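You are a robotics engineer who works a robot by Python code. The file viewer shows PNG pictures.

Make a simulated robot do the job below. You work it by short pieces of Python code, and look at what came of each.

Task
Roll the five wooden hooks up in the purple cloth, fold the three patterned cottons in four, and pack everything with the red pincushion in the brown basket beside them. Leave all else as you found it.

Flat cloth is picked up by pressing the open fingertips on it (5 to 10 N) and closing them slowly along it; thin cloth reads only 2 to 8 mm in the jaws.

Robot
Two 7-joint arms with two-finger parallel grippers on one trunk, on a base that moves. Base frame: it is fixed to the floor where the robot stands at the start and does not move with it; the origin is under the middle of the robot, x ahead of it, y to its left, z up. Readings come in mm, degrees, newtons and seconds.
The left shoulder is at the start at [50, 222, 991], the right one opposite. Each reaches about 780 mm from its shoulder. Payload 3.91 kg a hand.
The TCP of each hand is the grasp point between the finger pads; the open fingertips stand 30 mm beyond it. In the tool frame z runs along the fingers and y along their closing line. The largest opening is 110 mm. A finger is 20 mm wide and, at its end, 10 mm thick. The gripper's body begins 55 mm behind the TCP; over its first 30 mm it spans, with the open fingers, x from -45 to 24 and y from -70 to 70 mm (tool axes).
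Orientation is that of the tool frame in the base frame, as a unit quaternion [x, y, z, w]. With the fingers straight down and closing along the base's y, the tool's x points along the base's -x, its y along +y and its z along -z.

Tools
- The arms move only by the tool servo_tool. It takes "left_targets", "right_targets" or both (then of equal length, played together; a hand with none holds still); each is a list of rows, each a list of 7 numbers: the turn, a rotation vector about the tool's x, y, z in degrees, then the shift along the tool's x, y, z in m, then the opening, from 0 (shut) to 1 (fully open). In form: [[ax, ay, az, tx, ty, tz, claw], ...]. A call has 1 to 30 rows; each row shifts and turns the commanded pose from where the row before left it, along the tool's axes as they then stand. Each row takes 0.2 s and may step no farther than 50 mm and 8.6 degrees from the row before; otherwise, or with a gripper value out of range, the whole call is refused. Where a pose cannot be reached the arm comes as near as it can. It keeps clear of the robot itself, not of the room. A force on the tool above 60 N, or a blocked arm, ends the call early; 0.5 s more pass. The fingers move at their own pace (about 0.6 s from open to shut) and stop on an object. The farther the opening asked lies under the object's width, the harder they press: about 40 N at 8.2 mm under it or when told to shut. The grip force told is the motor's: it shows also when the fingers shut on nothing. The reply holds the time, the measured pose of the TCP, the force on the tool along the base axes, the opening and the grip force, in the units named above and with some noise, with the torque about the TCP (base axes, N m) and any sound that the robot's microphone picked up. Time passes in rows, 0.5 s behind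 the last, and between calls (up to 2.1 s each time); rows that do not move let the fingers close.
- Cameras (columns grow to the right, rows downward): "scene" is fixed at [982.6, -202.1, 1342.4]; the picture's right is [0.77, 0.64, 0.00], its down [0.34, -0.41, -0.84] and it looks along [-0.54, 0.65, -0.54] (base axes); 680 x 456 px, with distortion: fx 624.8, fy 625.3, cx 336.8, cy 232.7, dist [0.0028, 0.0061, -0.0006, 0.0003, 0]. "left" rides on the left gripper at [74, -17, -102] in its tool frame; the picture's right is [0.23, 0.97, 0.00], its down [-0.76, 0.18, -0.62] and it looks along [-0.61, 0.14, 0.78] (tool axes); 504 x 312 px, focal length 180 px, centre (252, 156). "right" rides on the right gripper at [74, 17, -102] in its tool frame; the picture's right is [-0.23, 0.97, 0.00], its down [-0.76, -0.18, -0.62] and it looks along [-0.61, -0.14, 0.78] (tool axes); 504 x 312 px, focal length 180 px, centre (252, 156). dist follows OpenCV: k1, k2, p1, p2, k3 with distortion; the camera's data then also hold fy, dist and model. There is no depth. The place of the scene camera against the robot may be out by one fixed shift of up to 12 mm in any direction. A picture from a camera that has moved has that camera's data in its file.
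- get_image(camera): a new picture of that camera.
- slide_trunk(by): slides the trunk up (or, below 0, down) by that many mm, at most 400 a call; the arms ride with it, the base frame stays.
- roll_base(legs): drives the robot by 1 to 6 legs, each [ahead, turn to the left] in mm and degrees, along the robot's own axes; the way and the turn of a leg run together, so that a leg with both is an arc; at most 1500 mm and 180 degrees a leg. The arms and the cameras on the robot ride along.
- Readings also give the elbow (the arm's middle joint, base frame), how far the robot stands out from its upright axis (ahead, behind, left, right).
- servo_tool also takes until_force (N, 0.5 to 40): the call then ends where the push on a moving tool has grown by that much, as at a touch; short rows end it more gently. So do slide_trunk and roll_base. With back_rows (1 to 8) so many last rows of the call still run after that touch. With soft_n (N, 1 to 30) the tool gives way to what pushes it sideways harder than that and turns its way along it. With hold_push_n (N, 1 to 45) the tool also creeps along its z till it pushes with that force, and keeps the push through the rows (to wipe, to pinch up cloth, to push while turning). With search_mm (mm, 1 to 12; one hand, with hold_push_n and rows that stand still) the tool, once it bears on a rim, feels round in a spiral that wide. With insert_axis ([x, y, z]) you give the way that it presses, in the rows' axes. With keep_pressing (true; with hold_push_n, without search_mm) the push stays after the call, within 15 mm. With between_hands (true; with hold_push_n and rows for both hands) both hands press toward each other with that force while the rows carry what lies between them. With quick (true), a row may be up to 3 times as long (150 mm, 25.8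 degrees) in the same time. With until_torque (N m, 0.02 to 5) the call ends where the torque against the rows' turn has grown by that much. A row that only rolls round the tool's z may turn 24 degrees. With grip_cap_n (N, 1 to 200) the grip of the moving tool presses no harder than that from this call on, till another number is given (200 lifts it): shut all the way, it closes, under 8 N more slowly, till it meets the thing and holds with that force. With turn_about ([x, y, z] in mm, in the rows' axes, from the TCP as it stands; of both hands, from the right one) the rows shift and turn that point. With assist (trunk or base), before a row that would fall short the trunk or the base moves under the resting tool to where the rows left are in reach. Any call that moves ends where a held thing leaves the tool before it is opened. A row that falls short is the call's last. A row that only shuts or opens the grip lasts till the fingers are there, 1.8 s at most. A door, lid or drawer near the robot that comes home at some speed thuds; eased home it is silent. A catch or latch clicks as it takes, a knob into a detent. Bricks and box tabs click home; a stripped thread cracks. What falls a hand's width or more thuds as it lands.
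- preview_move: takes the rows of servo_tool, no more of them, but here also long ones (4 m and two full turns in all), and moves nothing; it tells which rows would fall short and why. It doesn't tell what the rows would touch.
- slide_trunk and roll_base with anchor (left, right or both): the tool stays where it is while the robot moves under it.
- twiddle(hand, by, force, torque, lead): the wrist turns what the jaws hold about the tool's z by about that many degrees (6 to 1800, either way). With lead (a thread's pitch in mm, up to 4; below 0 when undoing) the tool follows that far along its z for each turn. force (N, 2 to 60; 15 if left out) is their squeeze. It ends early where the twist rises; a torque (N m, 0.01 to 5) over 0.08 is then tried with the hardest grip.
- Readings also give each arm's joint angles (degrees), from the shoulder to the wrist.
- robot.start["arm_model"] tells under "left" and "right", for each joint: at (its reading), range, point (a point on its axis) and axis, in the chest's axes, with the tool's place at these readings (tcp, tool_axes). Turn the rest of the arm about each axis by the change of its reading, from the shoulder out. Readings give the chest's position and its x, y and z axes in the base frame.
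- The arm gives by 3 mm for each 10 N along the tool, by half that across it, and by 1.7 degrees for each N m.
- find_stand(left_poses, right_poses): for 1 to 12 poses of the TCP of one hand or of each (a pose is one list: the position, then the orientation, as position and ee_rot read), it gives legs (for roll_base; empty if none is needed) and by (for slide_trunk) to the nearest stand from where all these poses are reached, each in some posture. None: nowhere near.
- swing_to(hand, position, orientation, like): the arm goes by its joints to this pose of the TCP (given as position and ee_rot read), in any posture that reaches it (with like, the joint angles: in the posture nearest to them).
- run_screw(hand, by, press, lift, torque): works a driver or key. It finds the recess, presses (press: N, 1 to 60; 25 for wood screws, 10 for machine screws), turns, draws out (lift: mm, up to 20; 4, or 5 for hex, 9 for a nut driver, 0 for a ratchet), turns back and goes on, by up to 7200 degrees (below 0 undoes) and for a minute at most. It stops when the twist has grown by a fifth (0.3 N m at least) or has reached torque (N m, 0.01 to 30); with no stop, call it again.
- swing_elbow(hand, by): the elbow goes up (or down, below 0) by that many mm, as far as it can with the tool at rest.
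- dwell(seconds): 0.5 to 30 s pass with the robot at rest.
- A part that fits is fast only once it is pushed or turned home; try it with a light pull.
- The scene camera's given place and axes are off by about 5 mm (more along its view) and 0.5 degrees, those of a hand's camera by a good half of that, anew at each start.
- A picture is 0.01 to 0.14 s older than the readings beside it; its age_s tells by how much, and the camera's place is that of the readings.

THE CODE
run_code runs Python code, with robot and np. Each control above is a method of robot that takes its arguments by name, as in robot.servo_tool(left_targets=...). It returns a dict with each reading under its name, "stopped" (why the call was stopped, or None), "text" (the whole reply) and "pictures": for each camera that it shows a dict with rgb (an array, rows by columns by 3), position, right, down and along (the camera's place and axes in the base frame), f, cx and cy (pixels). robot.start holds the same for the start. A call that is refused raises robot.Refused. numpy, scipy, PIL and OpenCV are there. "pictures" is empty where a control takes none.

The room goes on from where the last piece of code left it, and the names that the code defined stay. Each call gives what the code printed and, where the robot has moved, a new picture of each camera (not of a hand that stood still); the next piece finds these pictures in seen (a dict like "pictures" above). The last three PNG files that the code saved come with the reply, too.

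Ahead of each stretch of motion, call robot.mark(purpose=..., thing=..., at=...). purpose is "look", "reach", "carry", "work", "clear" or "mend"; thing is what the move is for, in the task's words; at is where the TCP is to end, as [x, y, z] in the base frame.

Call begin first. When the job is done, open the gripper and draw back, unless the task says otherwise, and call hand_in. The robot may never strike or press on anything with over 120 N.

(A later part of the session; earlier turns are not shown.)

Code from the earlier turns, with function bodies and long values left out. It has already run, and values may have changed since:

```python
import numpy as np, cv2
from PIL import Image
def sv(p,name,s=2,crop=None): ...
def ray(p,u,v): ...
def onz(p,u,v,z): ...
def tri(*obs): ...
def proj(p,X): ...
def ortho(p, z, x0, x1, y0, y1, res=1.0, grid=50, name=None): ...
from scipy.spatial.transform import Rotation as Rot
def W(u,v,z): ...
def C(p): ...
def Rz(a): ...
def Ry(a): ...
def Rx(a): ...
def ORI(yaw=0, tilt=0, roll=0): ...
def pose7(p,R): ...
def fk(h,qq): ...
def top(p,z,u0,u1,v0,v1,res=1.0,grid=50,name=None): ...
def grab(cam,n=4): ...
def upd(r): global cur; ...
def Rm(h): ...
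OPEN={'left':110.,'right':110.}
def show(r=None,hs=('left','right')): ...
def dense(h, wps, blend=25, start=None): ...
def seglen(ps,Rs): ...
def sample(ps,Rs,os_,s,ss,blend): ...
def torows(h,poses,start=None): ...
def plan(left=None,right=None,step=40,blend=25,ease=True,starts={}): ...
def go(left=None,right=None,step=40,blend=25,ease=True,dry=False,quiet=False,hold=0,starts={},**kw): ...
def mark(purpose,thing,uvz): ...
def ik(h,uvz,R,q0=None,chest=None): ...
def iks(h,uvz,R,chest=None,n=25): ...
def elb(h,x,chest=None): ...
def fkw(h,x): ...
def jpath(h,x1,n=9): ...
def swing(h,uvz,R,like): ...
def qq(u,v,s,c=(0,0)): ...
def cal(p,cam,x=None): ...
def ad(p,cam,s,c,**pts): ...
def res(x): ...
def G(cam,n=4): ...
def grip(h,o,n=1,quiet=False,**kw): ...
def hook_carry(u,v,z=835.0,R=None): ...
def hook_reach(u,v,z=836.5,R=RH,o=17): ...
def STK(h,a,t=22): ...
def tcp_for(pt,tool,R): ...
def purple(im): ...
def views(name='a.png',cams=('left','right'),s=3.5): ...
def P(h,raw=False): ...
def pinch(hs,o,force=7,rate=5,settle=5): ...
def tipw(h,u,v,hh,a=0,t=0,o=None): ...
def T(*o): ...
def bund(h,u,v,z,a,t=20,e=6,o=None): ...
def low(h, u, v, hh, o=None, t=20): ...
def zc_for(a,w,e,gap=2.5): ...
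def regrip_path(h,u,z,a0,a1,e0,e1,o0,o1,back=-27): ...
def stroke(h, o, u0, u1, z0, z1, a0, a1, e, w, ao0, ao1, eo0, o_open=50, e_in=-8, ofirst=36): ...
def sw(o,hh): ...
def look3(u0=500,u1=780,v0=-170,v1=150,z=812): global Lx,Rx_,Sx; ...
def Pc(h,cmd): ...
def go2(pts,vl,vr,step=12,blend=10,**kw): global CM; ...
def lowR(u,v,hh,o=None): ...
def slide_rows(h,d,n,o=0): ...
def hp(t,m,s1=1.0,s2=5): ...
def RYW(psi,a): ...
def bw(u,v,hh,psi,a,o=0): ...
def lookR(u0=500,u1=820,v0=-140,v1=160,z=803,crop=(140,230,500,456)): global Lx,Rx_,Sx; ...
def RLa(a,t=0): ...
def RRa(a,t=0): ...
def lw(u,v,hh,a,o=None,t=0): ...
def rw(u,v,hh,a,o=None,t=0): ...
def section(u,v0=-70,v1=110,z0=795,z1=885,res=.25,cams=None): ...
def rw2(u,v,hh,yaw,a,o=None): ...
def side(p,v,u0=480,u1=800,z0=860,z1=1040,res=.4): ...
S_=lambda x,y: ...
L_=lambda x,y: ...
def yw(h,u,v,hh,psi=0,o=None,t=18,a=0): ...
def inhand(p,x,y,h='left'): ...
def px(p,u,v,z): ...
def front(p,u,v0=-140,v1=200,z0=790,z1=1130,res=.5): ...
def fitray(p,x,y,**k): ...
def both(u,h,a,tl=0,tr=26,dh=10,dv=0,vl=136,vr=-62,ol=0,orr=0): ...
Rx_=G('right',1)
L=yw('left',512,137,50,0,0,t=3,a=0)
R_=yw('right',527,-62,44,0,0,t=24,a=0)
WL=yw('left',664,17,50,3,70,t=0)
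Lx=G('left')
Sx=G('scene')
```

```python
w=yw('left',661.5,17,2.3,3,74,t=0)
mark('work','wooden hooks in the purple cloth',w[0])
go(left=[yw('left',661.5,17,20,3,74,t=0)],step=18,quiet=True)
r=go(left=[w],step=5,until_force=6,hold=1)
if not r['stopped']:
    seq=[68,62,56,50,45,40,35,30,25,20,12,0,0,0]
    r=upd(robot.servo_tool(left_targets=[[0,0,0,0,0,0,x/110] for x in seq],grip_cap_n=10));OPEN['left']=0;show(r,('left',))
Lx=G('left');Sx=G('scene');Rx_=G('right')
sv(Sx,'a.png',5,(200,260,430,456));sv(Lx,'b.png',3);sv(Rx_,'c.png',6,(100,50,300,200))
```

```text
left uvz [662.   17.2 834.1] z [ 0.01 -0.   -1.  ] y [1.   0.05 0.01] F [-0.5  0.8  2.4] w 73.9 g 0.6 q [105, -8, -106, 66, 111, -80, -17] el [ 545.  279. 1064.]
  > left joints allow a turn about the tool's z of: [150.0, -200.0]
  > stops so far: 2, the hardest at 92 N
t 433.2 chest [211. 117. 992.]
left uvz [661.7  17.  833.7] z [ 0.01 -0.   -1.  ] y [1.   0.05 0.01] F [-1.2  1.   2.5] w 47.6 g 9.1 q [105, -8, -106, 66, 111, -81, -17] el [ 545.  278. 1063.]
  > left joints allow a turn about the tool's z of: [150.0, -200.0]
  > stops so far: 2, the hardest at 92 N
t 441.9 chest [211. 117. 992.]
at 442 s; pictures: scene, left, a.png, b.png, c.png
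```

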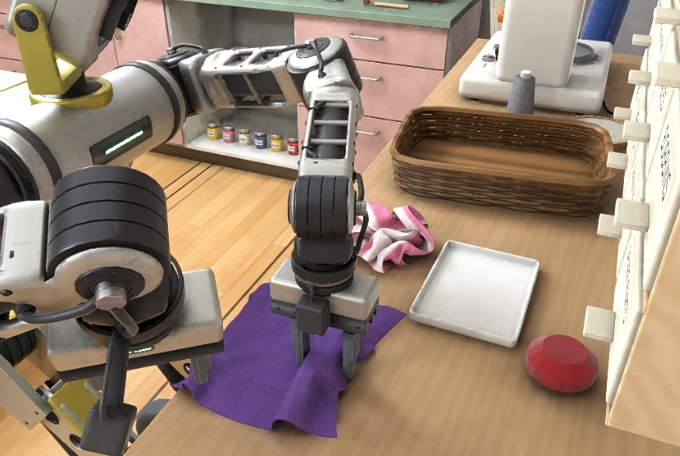

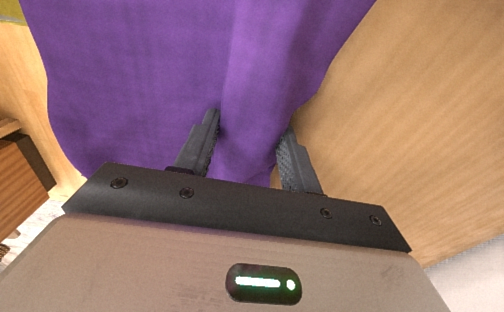

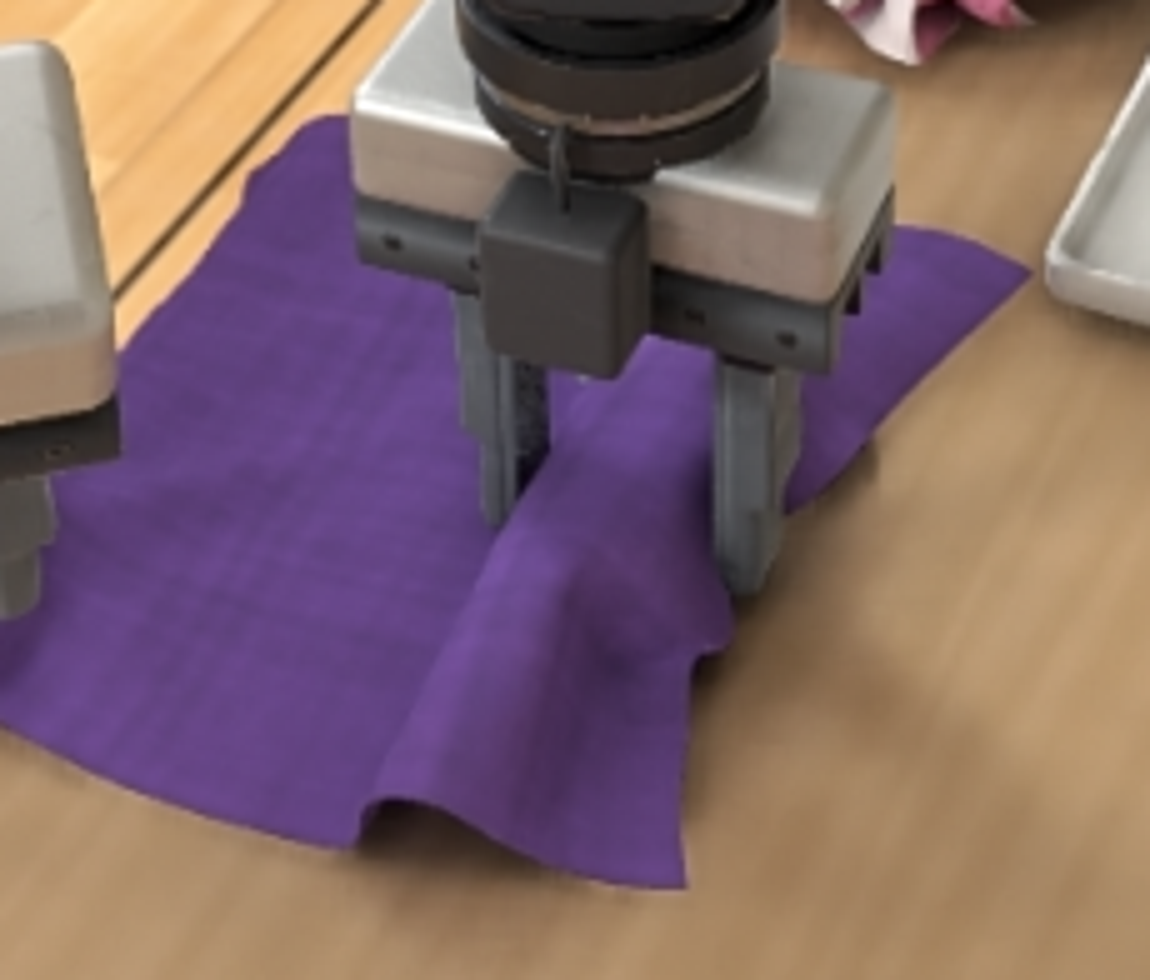

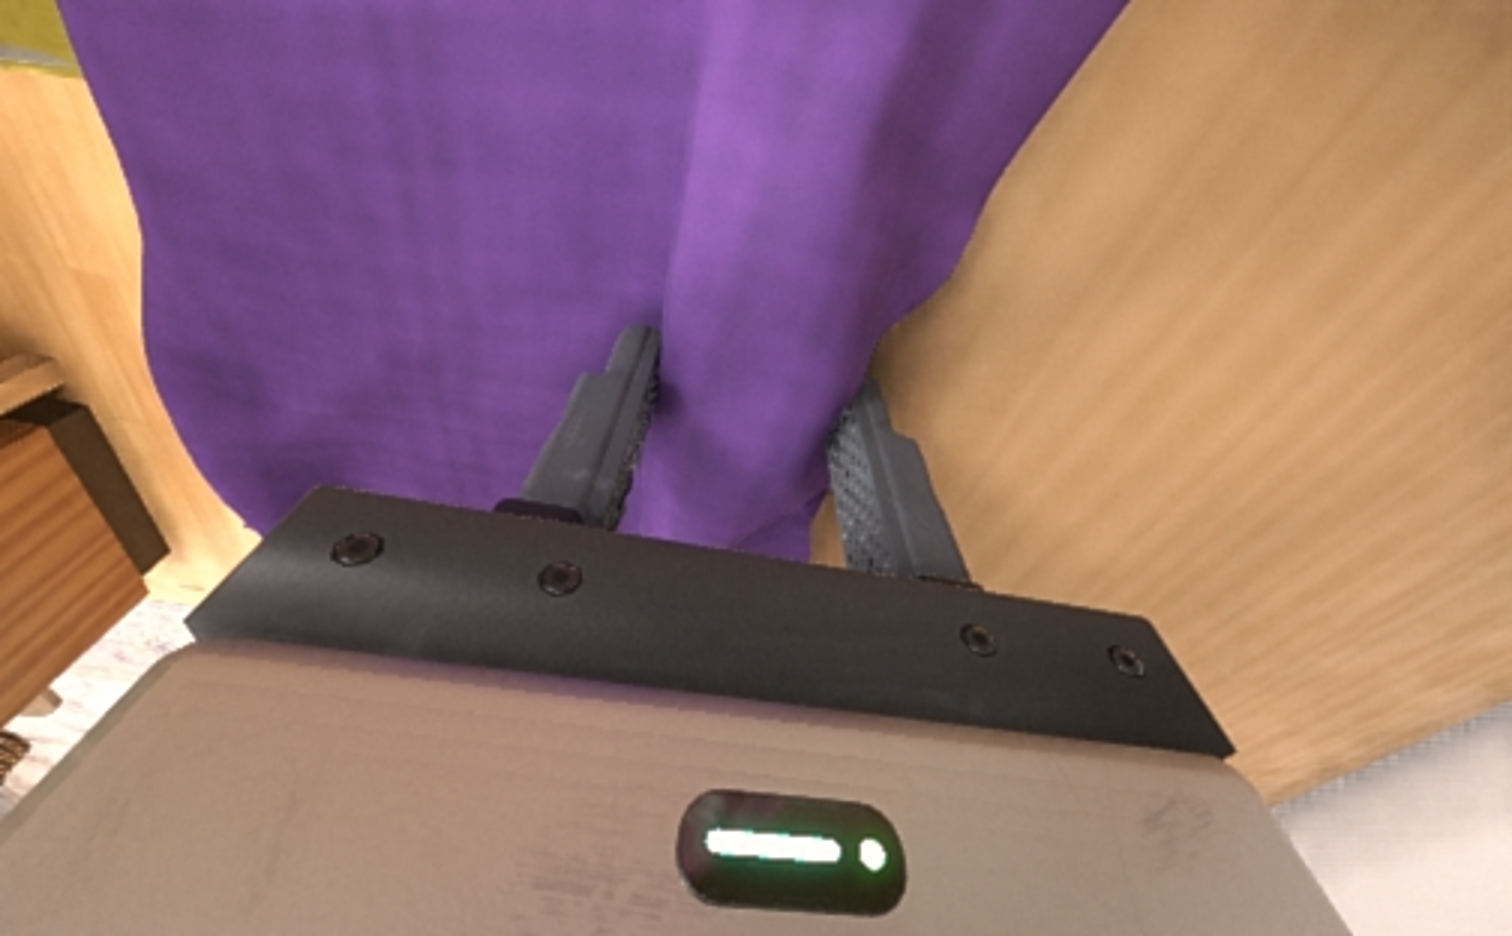

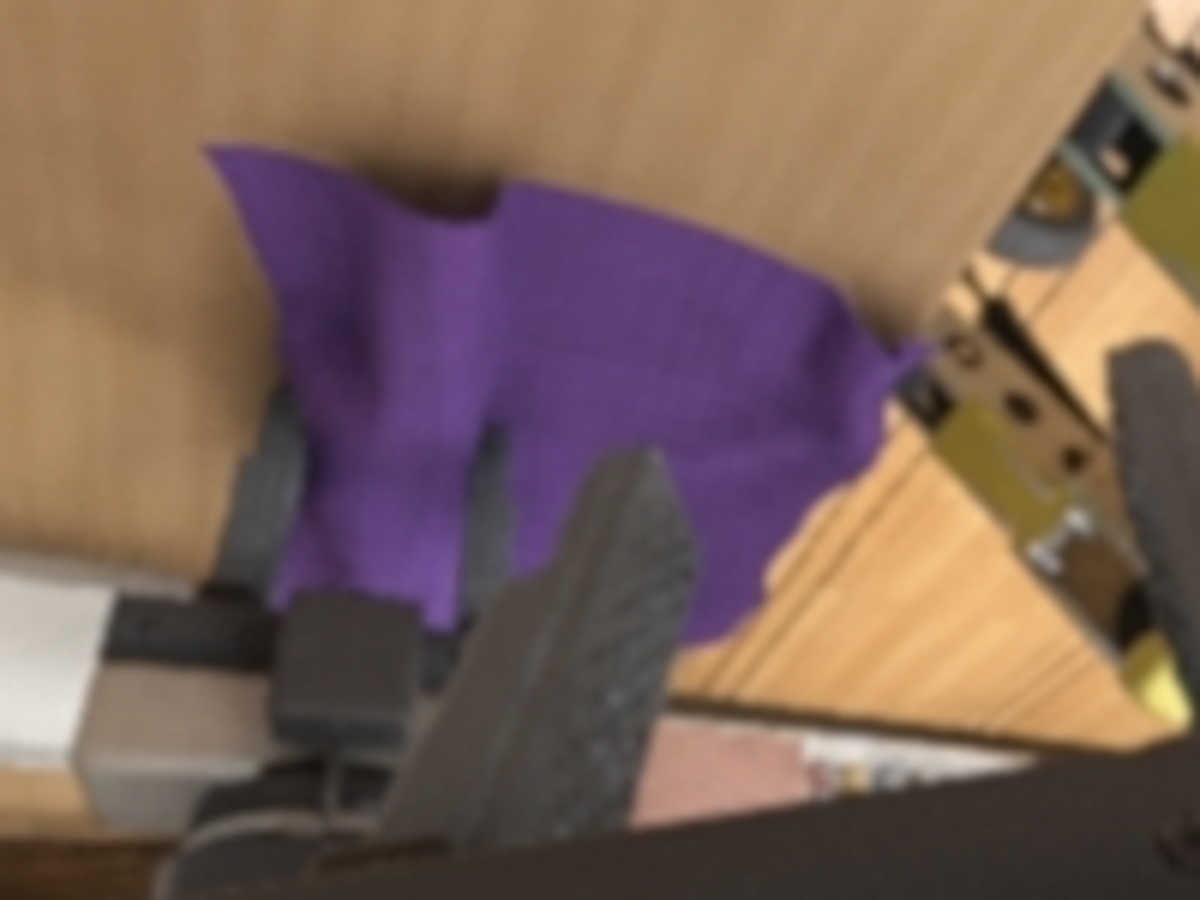

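```python
mark('mend','wooden hooks in the purple cloth',yw('left',661.5,17,1.2,3,0,t=0)[0])
grip('left',52,n=2,quiet=True)
go(left=[yw('left',661.5,17,5.3,3,52,t=0)],step=4,hold=1)
grip('left',0,n=3,grip_cap_n=13)
r=go(left=[yw('left',661.5,17,0.8,3,0,t=0)],step=1.5,ease=False,hold=4)
Lx=G('left');Sx=G('scene')
sv(Sx,'a.png',5,(200,260,430,456));sv(Lx,'b.png',3)
```

```text
left uvz [661.6  16.9 835.7] z [ 0. -0. -1.] y [1.   0.05 0.  ] F [-0.4  0.7 -0.2] w 51.8 g 0.0 q [105, -8, -105, 66, 111, -81, -17] el [ 545.  279. 1064.]
  > left joints allow a turn about the tool's z of: [150.0, -200.0]
  > stops so far: 2, the hardest at 92 N
t 443.2 chest [211. 117. 992.]
left uvz [661.4  17.  836.9] z [ 0. -0. -1.] y [1.   0.05 0.  ] F [-0.5  0.8  2.3] w 47.3 g 11.2 q [105, -8, -105, 66, 111, -81, -17] el [ 545.  279. 1064.]
  > left joints allow a turn about the tool's z of: [150.0, -200.0]
  > stops so far: 2, the hardest at 92 N
t 444.4 chest [211. 117. 992.]
left uvz [661.5  16.8 833.7] z [-0.  0. -1.] y [ 1.    0.05 -0.  ] F [-1.   1.3  5.9] w 46.2 g 10.1 q [105, -8, -106, 65, 111, -81, -17] el [ 545.  277. 1062.]
  > left joints allow a turn about the tool's z of: [150.0, -200.0]
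  > stops so far: 2, the hardest at 92 N
t 446.1 chest [211. 117. 992.]
at 446 s; pictures: scene, a.png, b.png
```

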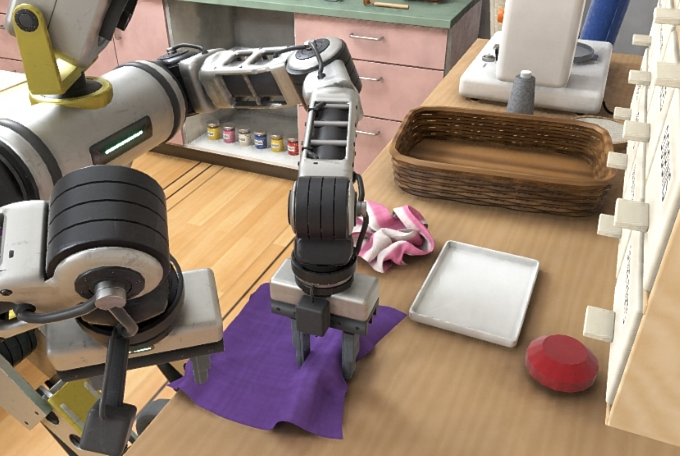

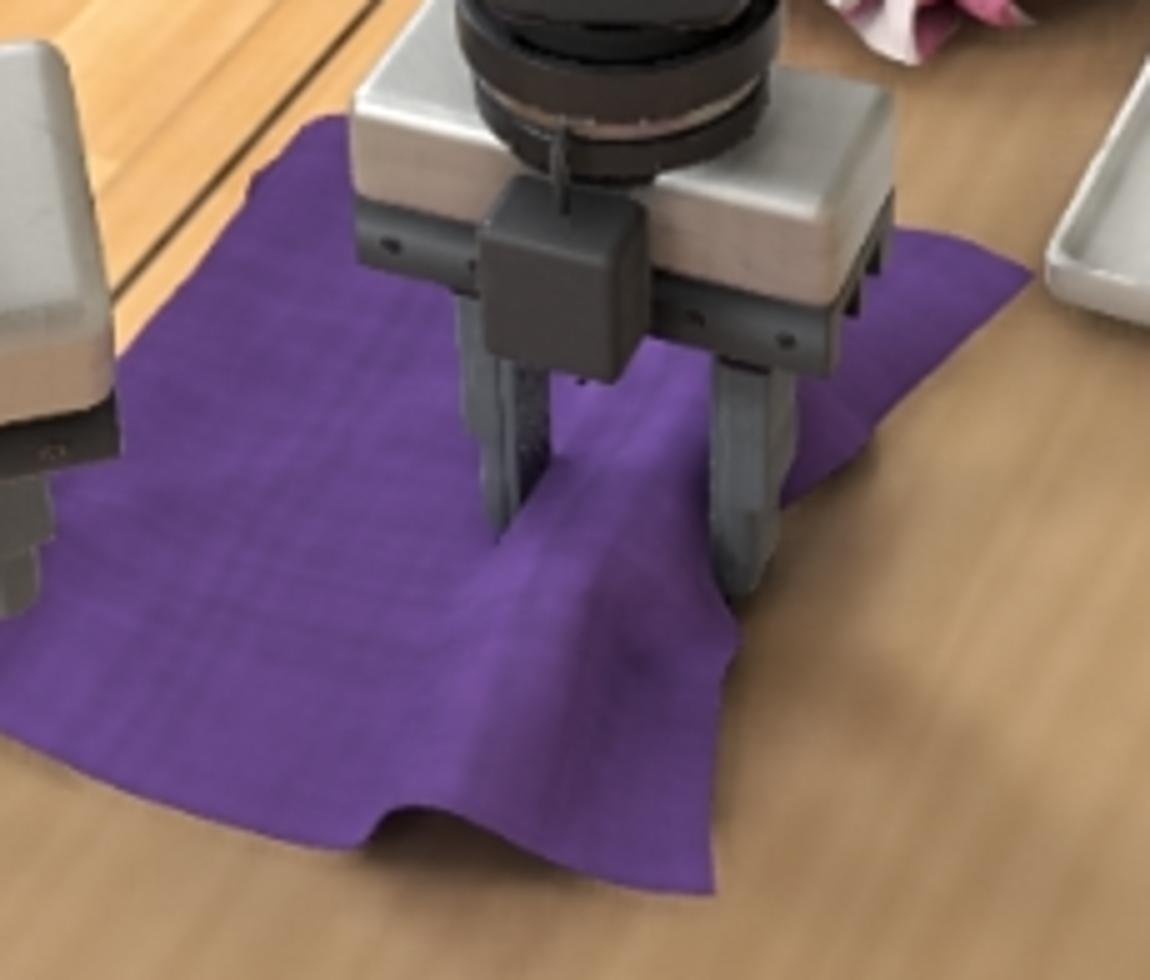

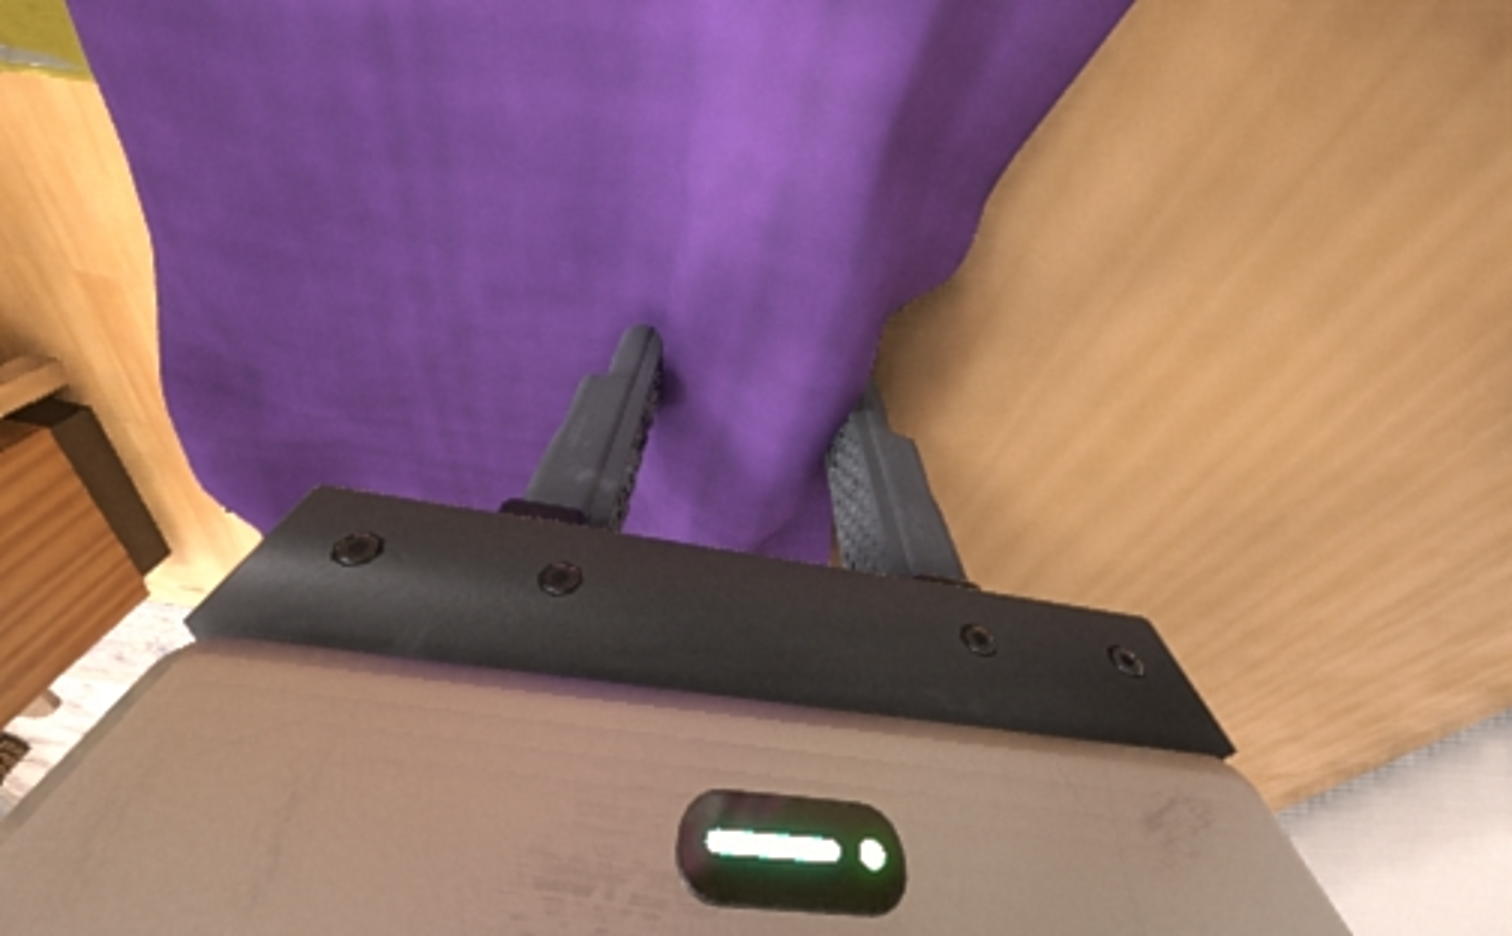

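```python
ws=[yw('left',660,15,6,8,0,t=0),yw('left',650,2,7,48,0,t=0),lw(640,-12,7,0,0)]
for w in ws: print(ik('left',*w[:2]))
mark('work','wooden hooks in the purple cloth',ws[-1][0])
go(left=ws,step=25,grip_cap_n=9)
Lx=G('left');Sx=G('scene');Rx_=G('right')
sv(Sx,'a.png',5,(170,260,430,456));sv(Lx,'b.png',3);sv(Rx_,'c.png',3)
```

```text
(array([ 105.,   -8., -106.,   65.,  112.,  -81.,  -12.]), 0.0)
(array([ 108.,  -11., -109.,   65.,  116.,  -78.,   28.]), 0.0)
(array([ 113.,  -15., -115.,   64.,  124.,  -75.,   69.]), 0.0)
left uvz [640.1 -12.7 836.5] z [ 0.  0. -1.] y [-0.  1.  0.] F [-1.1 -0.2  0.6] w 45.9 g 8.4 q [112, -15, -114, 64, 123, -75, 70] el [ 528.  245. 1090.]
  > left joints allow a turn about the tool's z of: [240.0, -110.0]
  > stops so far: 2, the hardest at 92 N
t 450.8 chest [211. 117. 992.]
at 451 s; pictures: scene, left, a.png, b.png, c.png
```

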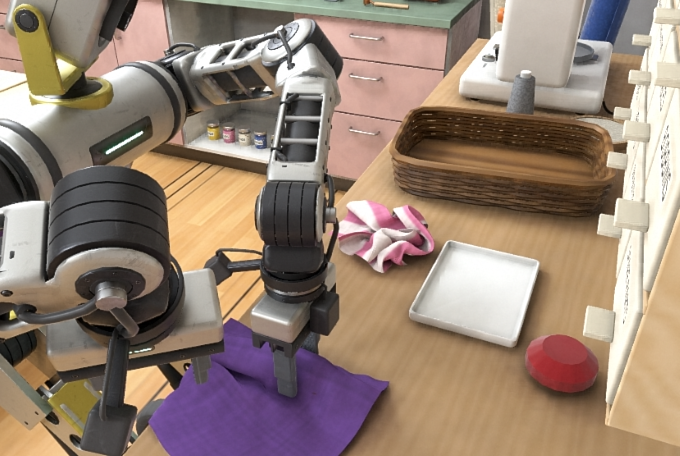

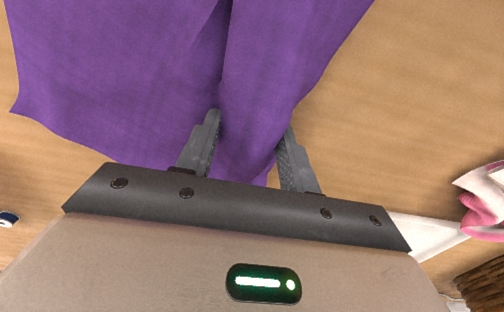

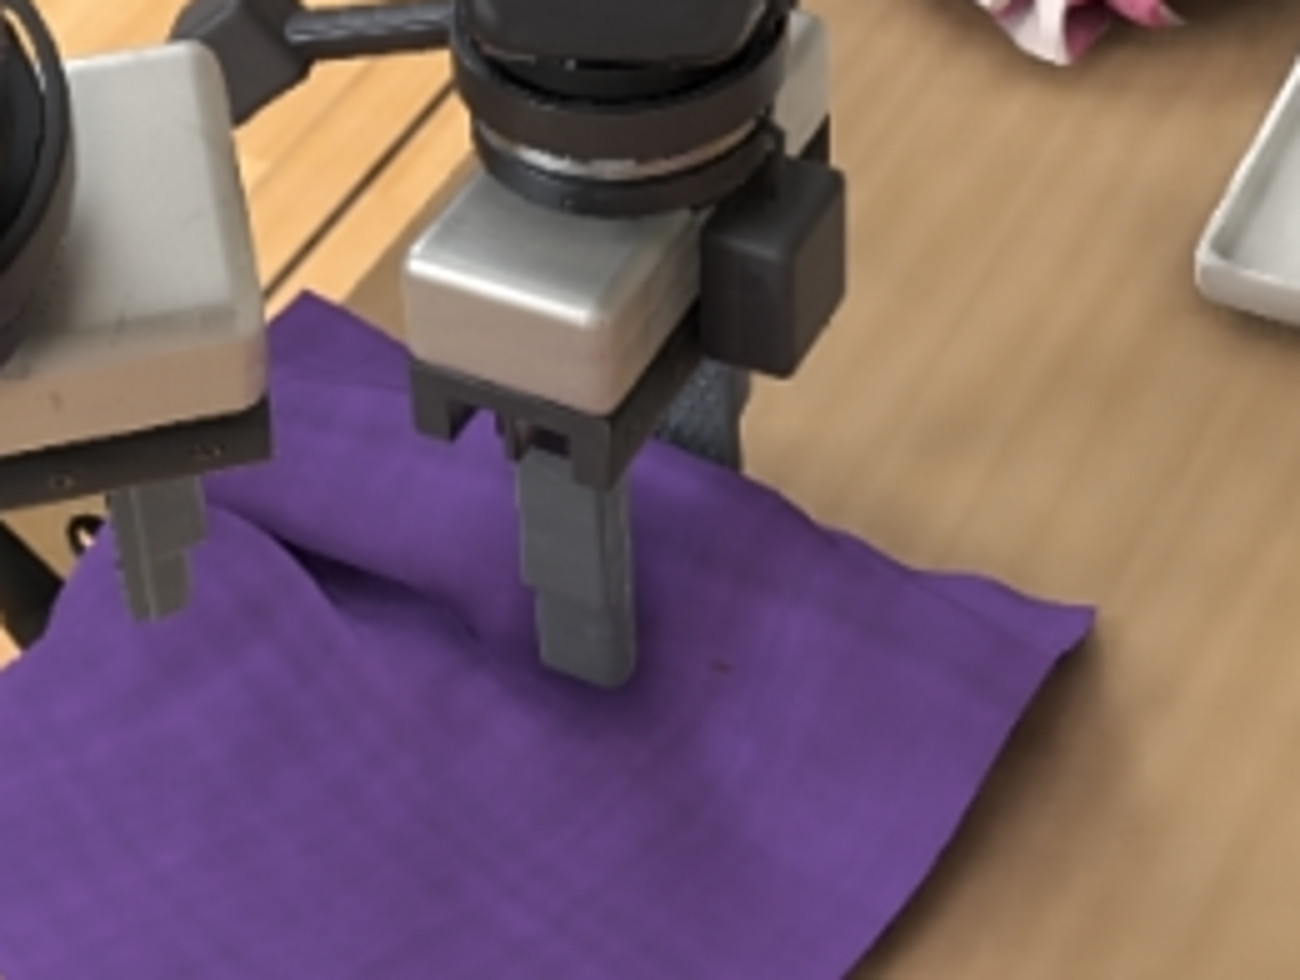

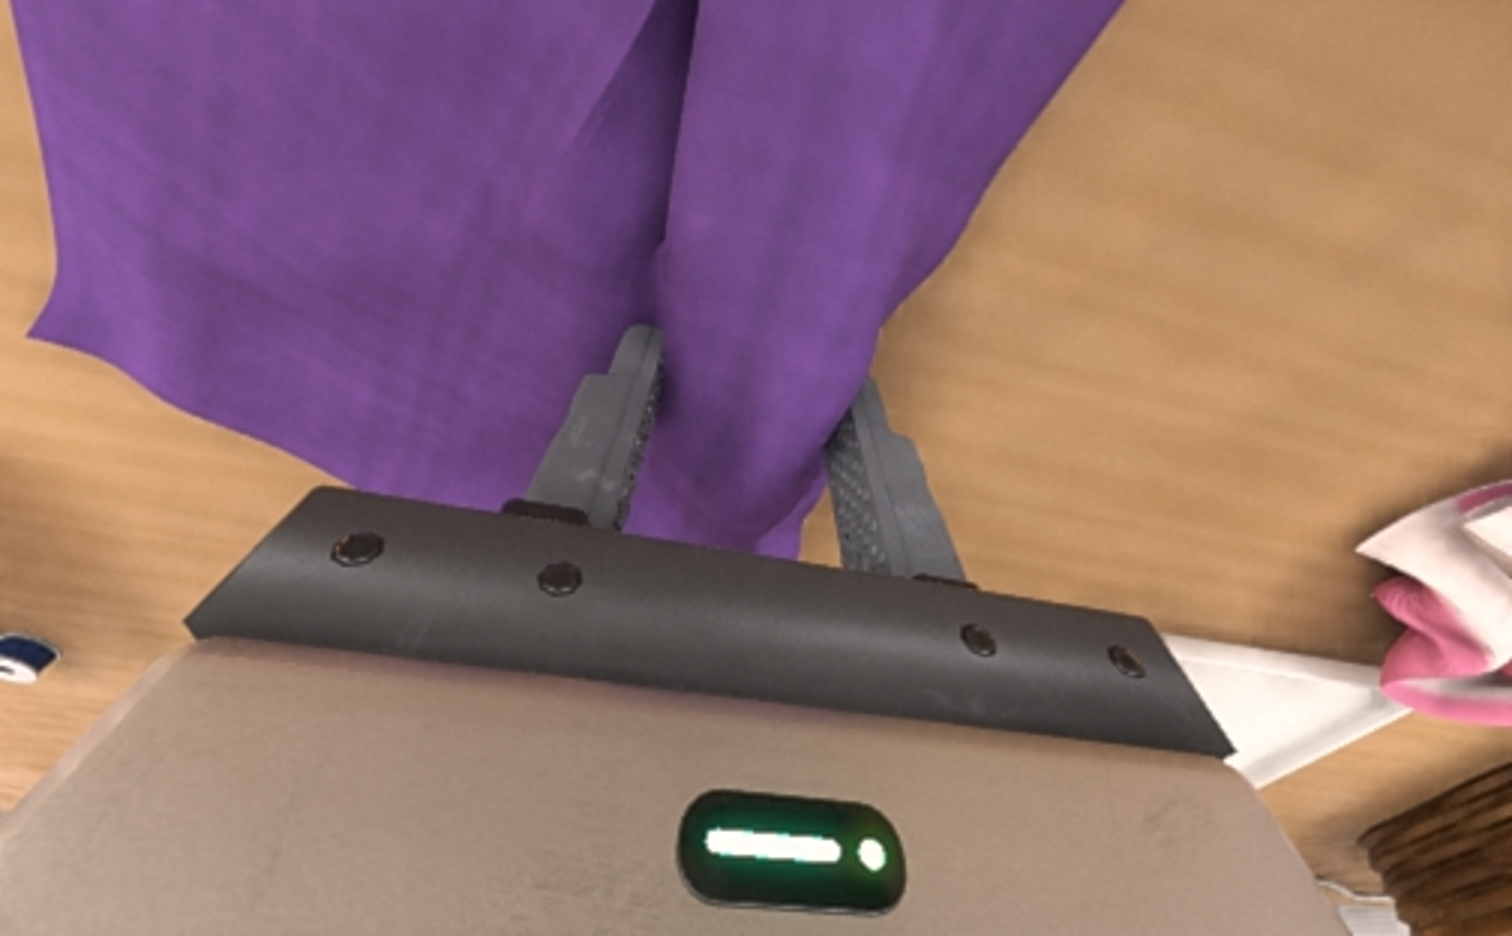

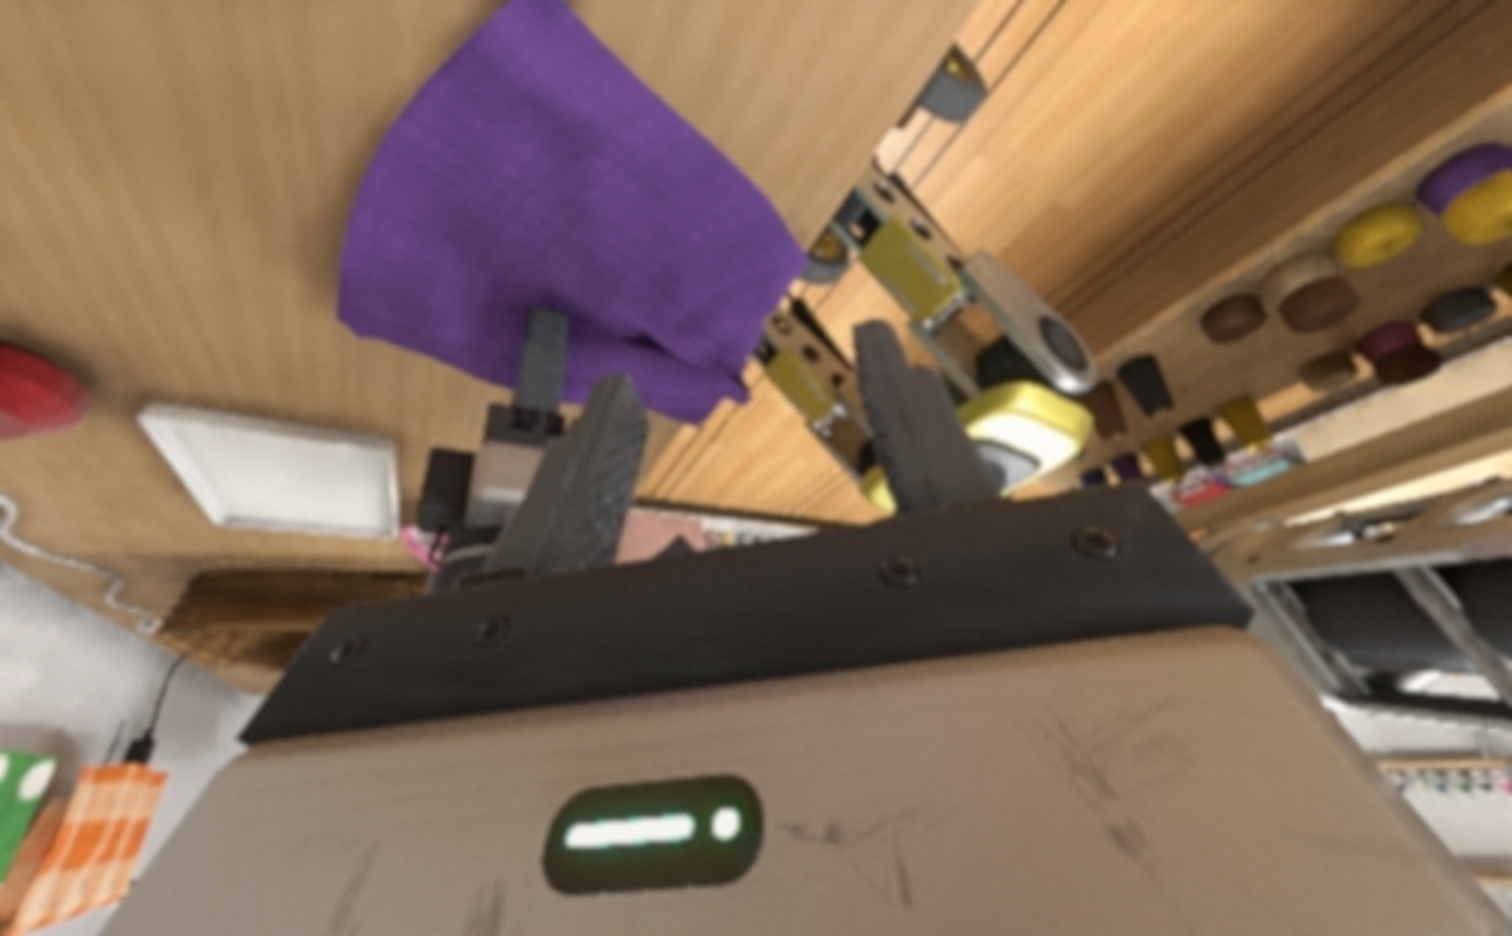

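```python
LW=[lw(639,-15,14,15,0),lw(638,-20,24,30,0),lw(637,-26,42,54,0),lw(637,-30,72,67,0),lw(637,-32,112,78,0),lw(637,-32,150,87,0),lw(637,-32,180,93,0)]
RW=[yw('right',600,-188,160,52,64,t=20,a=0)]
def mixR(Ra,Rb,f): return Ra@Rot.from_rotvec(f*Rot.from_matrix(Ra.T@Rb).as_rotvec()).as_matrix()
Rend=rw(604,-105,177.5,-83,74);R0=Rm('right');p0=C(P('right'))
RW=[(p0+(Rend[0]-p0)*f+np.array([0,-25,15])*np.sin(np.pi*f),mixR(R0,Rend[1],f),60+14*f) for f in np.linspace(0,1,8)[1:]]
q=None
for w in RW: q,e=ik('right',w[0],w[1],q);print(q,e)
q=None
for w in LW: q,e=ik('left',w[0],w[1],q);print(q,e,np.round(np.array(fkw('left',q)[2])[3]))
go(left=LW,right=RW,step=24,dry=True);
```

```text
[ 108.   66.  -83.   88.  127. -109. -101.] 0.0
[ 106.   71.  -81.   90.  131. -103. -110.] 0.0
[ 103.   75.  -80.   91.  137.  -96. -120.] 0.0
[ 100.   79.  -79.   94.  144.  -89. -131.] 0.0
[  95.   81.  -80.   96.  152.  -82. -143.] 0.0
[  90.   82.  -81.   98.  161.  -76. -158.] 0.0
[  53.   78.  -45.  100.  164.  -73. -168.] 0.0
[ 111.   -3. -110.   78.  121.  -61.   71.] 0.0 [ 540.  303. 1092.]
[ 108.    7. -108.   87.  119.  -48.   70.] 0.0 [ 547.  355. 1078.]
[  96.   20. -101.   97.  118.  -30.   60.] 0.0 [ 547.  421. 1018.]
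[ 86.  25. -92.  99. 122. -25.  51.] 0.0 [539. 445. 972.]
[ 78.  26. -82. 100. 126. -24.  43.] 0.0 [533. 450. 937.]
[ 72.  26. -73. 100. 130. -24.  37.] 0.0 [526. 451. 912.]
[ 69.  24. -68. 101. 132. -23.  34.] 0.0 [526. 442. 899.]
26 rows: every row is in reach
at 451 s; pictures: scene
```

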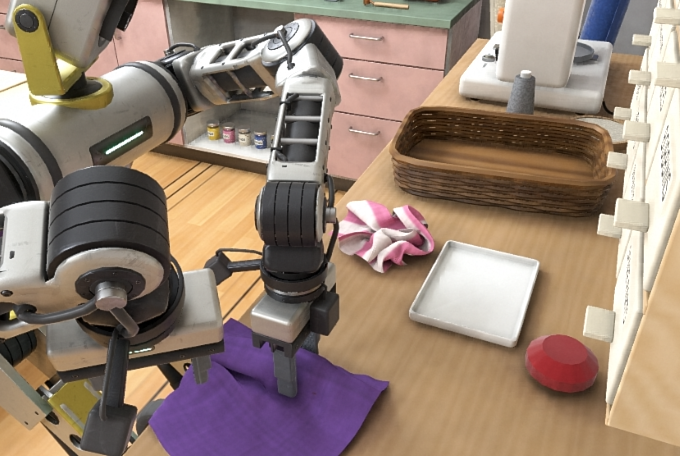

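```python
mark('work','wooden hooks in the purple cloth',LW[-1][0])
go(left=LW[:4],right=RW[:4],step=24)
Lx=G('left');Sx=G('scene');Rx_=G('right')
sv(Sx,'a.png',4,(150,220,450,456));sv(Lx,'b.png',3);sv(Rx_,'c.png',3)
```

```text
left uvz [637.3  -1.5 885.2] z [ 0.   -0.92 -0.39] y [-0.    0.39 -0.92] F [-1.8 -3.1  0.3] w 45.9 g 8.6 q [86, 25, -92, 99, 122, -25, 51] el [540. 446. 973.]
right uvz [ 605.9 -186.6  995. ] z [ 0.02  0.81 -0.59] y [-0.41 -0.53 -0.74] F [-2.1 -0.6  0. ] w 66.4 g 0.0 q [96, 78, -76, 93, 144, -89, -130] el [ 337. -393. 1004.]
  > left joints allow a turn about the tool's z of: [230.0, -150.0]
  > right joints allow a turn about the tool's z of: [310.0, -40.0]
  > stops so far: 2, the hardest at 92 N
t 455.2 chest [211. 117. 990.]
at 456 s; pictures: scene, right, left, a.png, b.png, c.png
```

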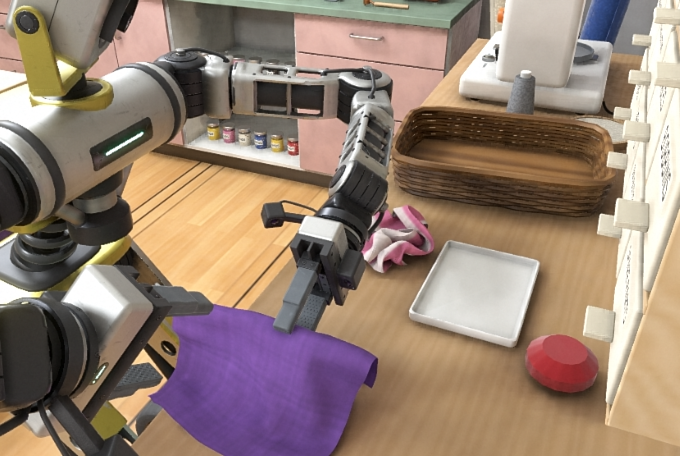

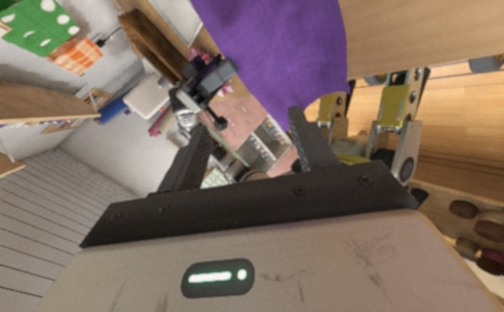

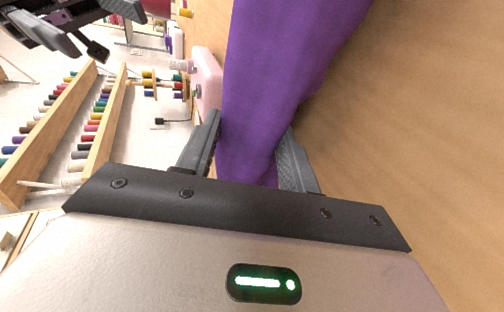

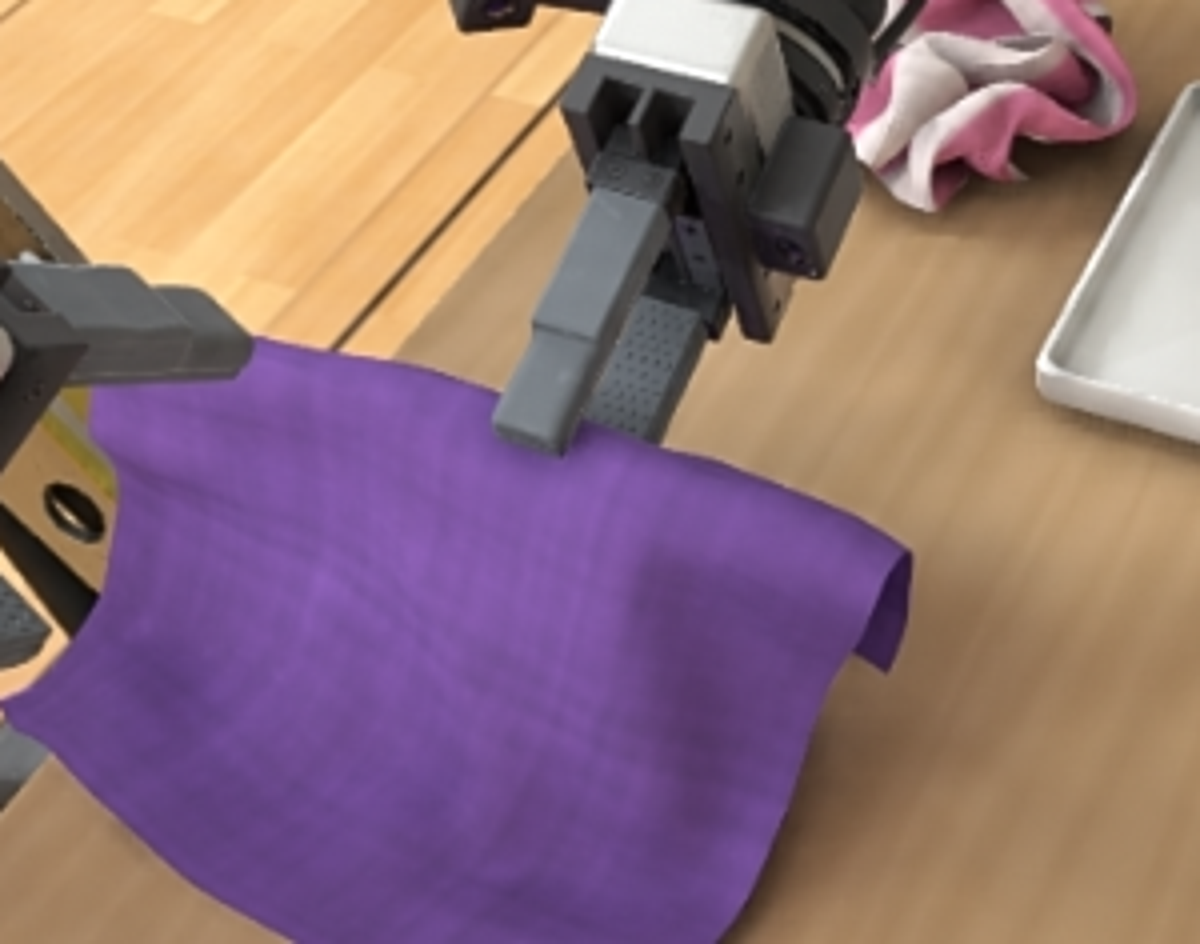

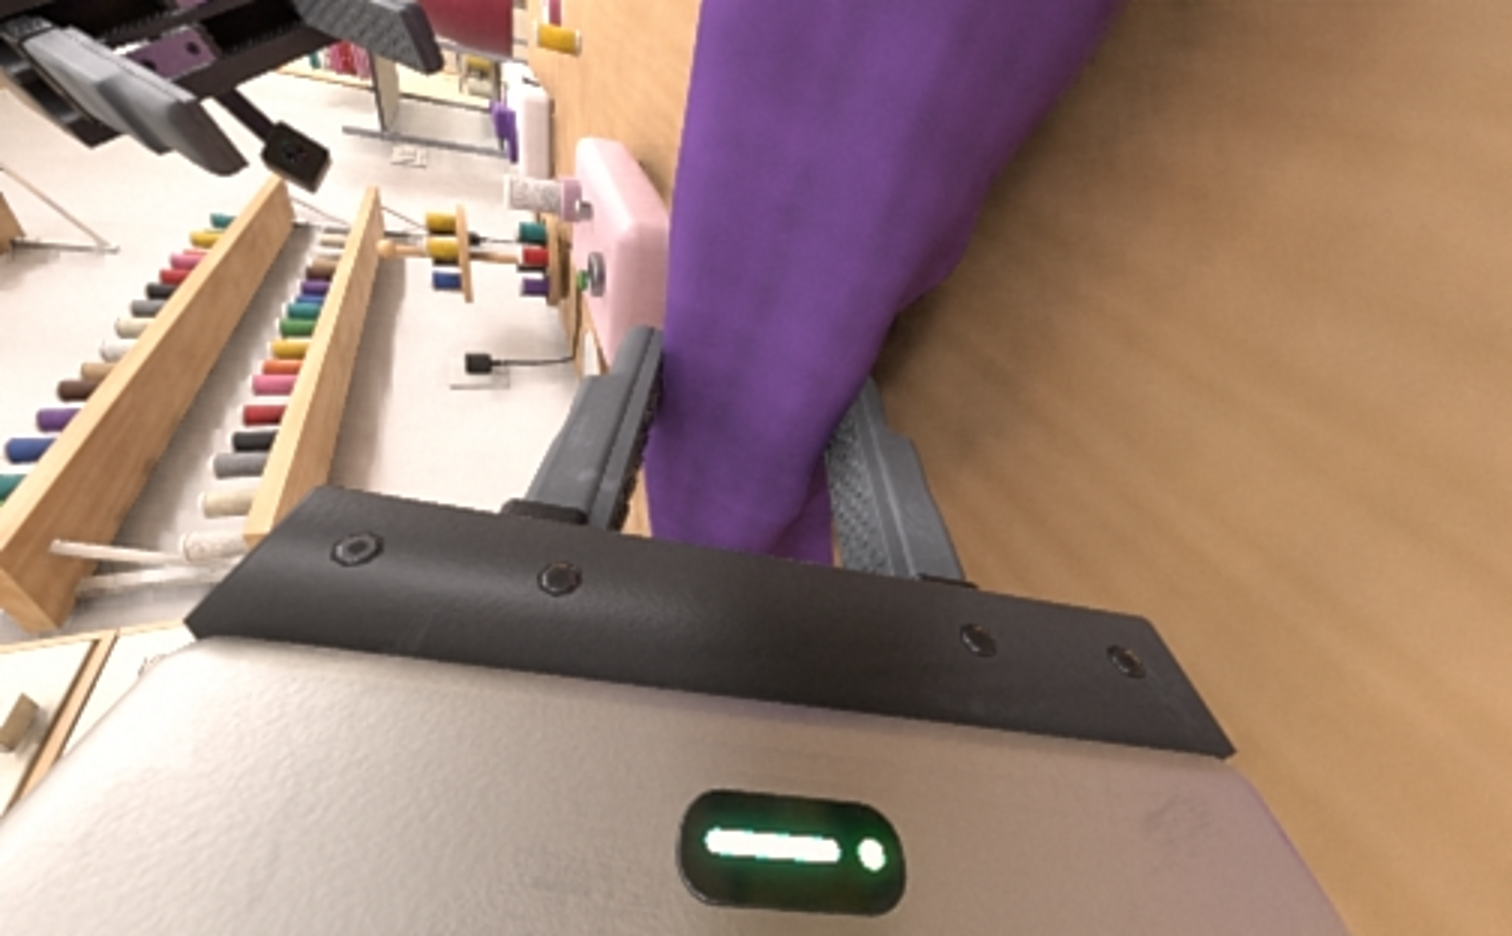

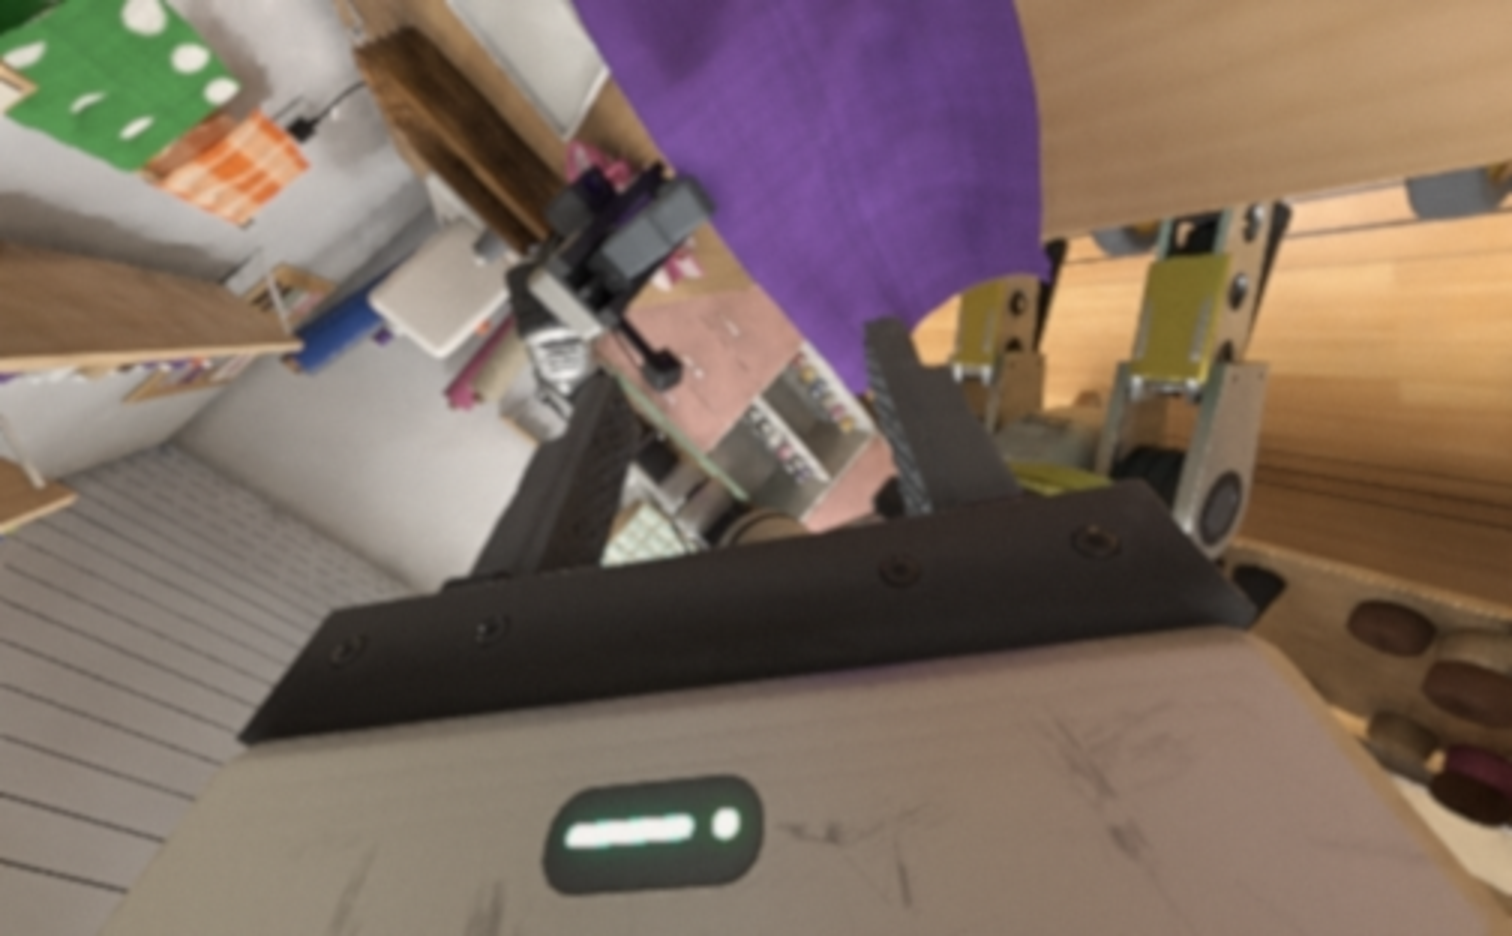

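```python
go(left=LW[4:],right=RW[4:],step=22,hold=1)
Lx=G('left',2);Sx=G('scene',2);Rx_=G('right',2)
sv(Sx,'a.png',4,(130,180,450,456));sv(Lx,'b.png',3);sv(Rx_,'c.png',3)
```

```text
left uvz [637.3  -2.2 979.2] z [-0.   -1.    0.05] y [-0.   -0.05 -1.  ] F [ 0.3 -3.6 -0.3] w 45.9 g 9.0 q [69, 24, -68, 100, 133, -23, 33] el [525. 444. 900.]
right uvz [ 604.  -134.3  982.4] z [ 0.    0.99 -0.12] y [-0.   -0.12 -0.99] F [-1.6 -3.2  1.3] w 72.5 g 0.1 q [52, 78, -44, 100, 164, -73, -167] el [ 328. -394.  958.]
  > left joints allow a turn about the tool's z of: [220.0, -160.0]
  > right joints allow a turn about the tool's z of: [340.0, -40.0]
  > stops so far: 2, the hardest at 92 N
t 458.5 chest [211. 117. 992.]
at 459 s; pictures: scene, right, left, a.png, b.png, c.png
```

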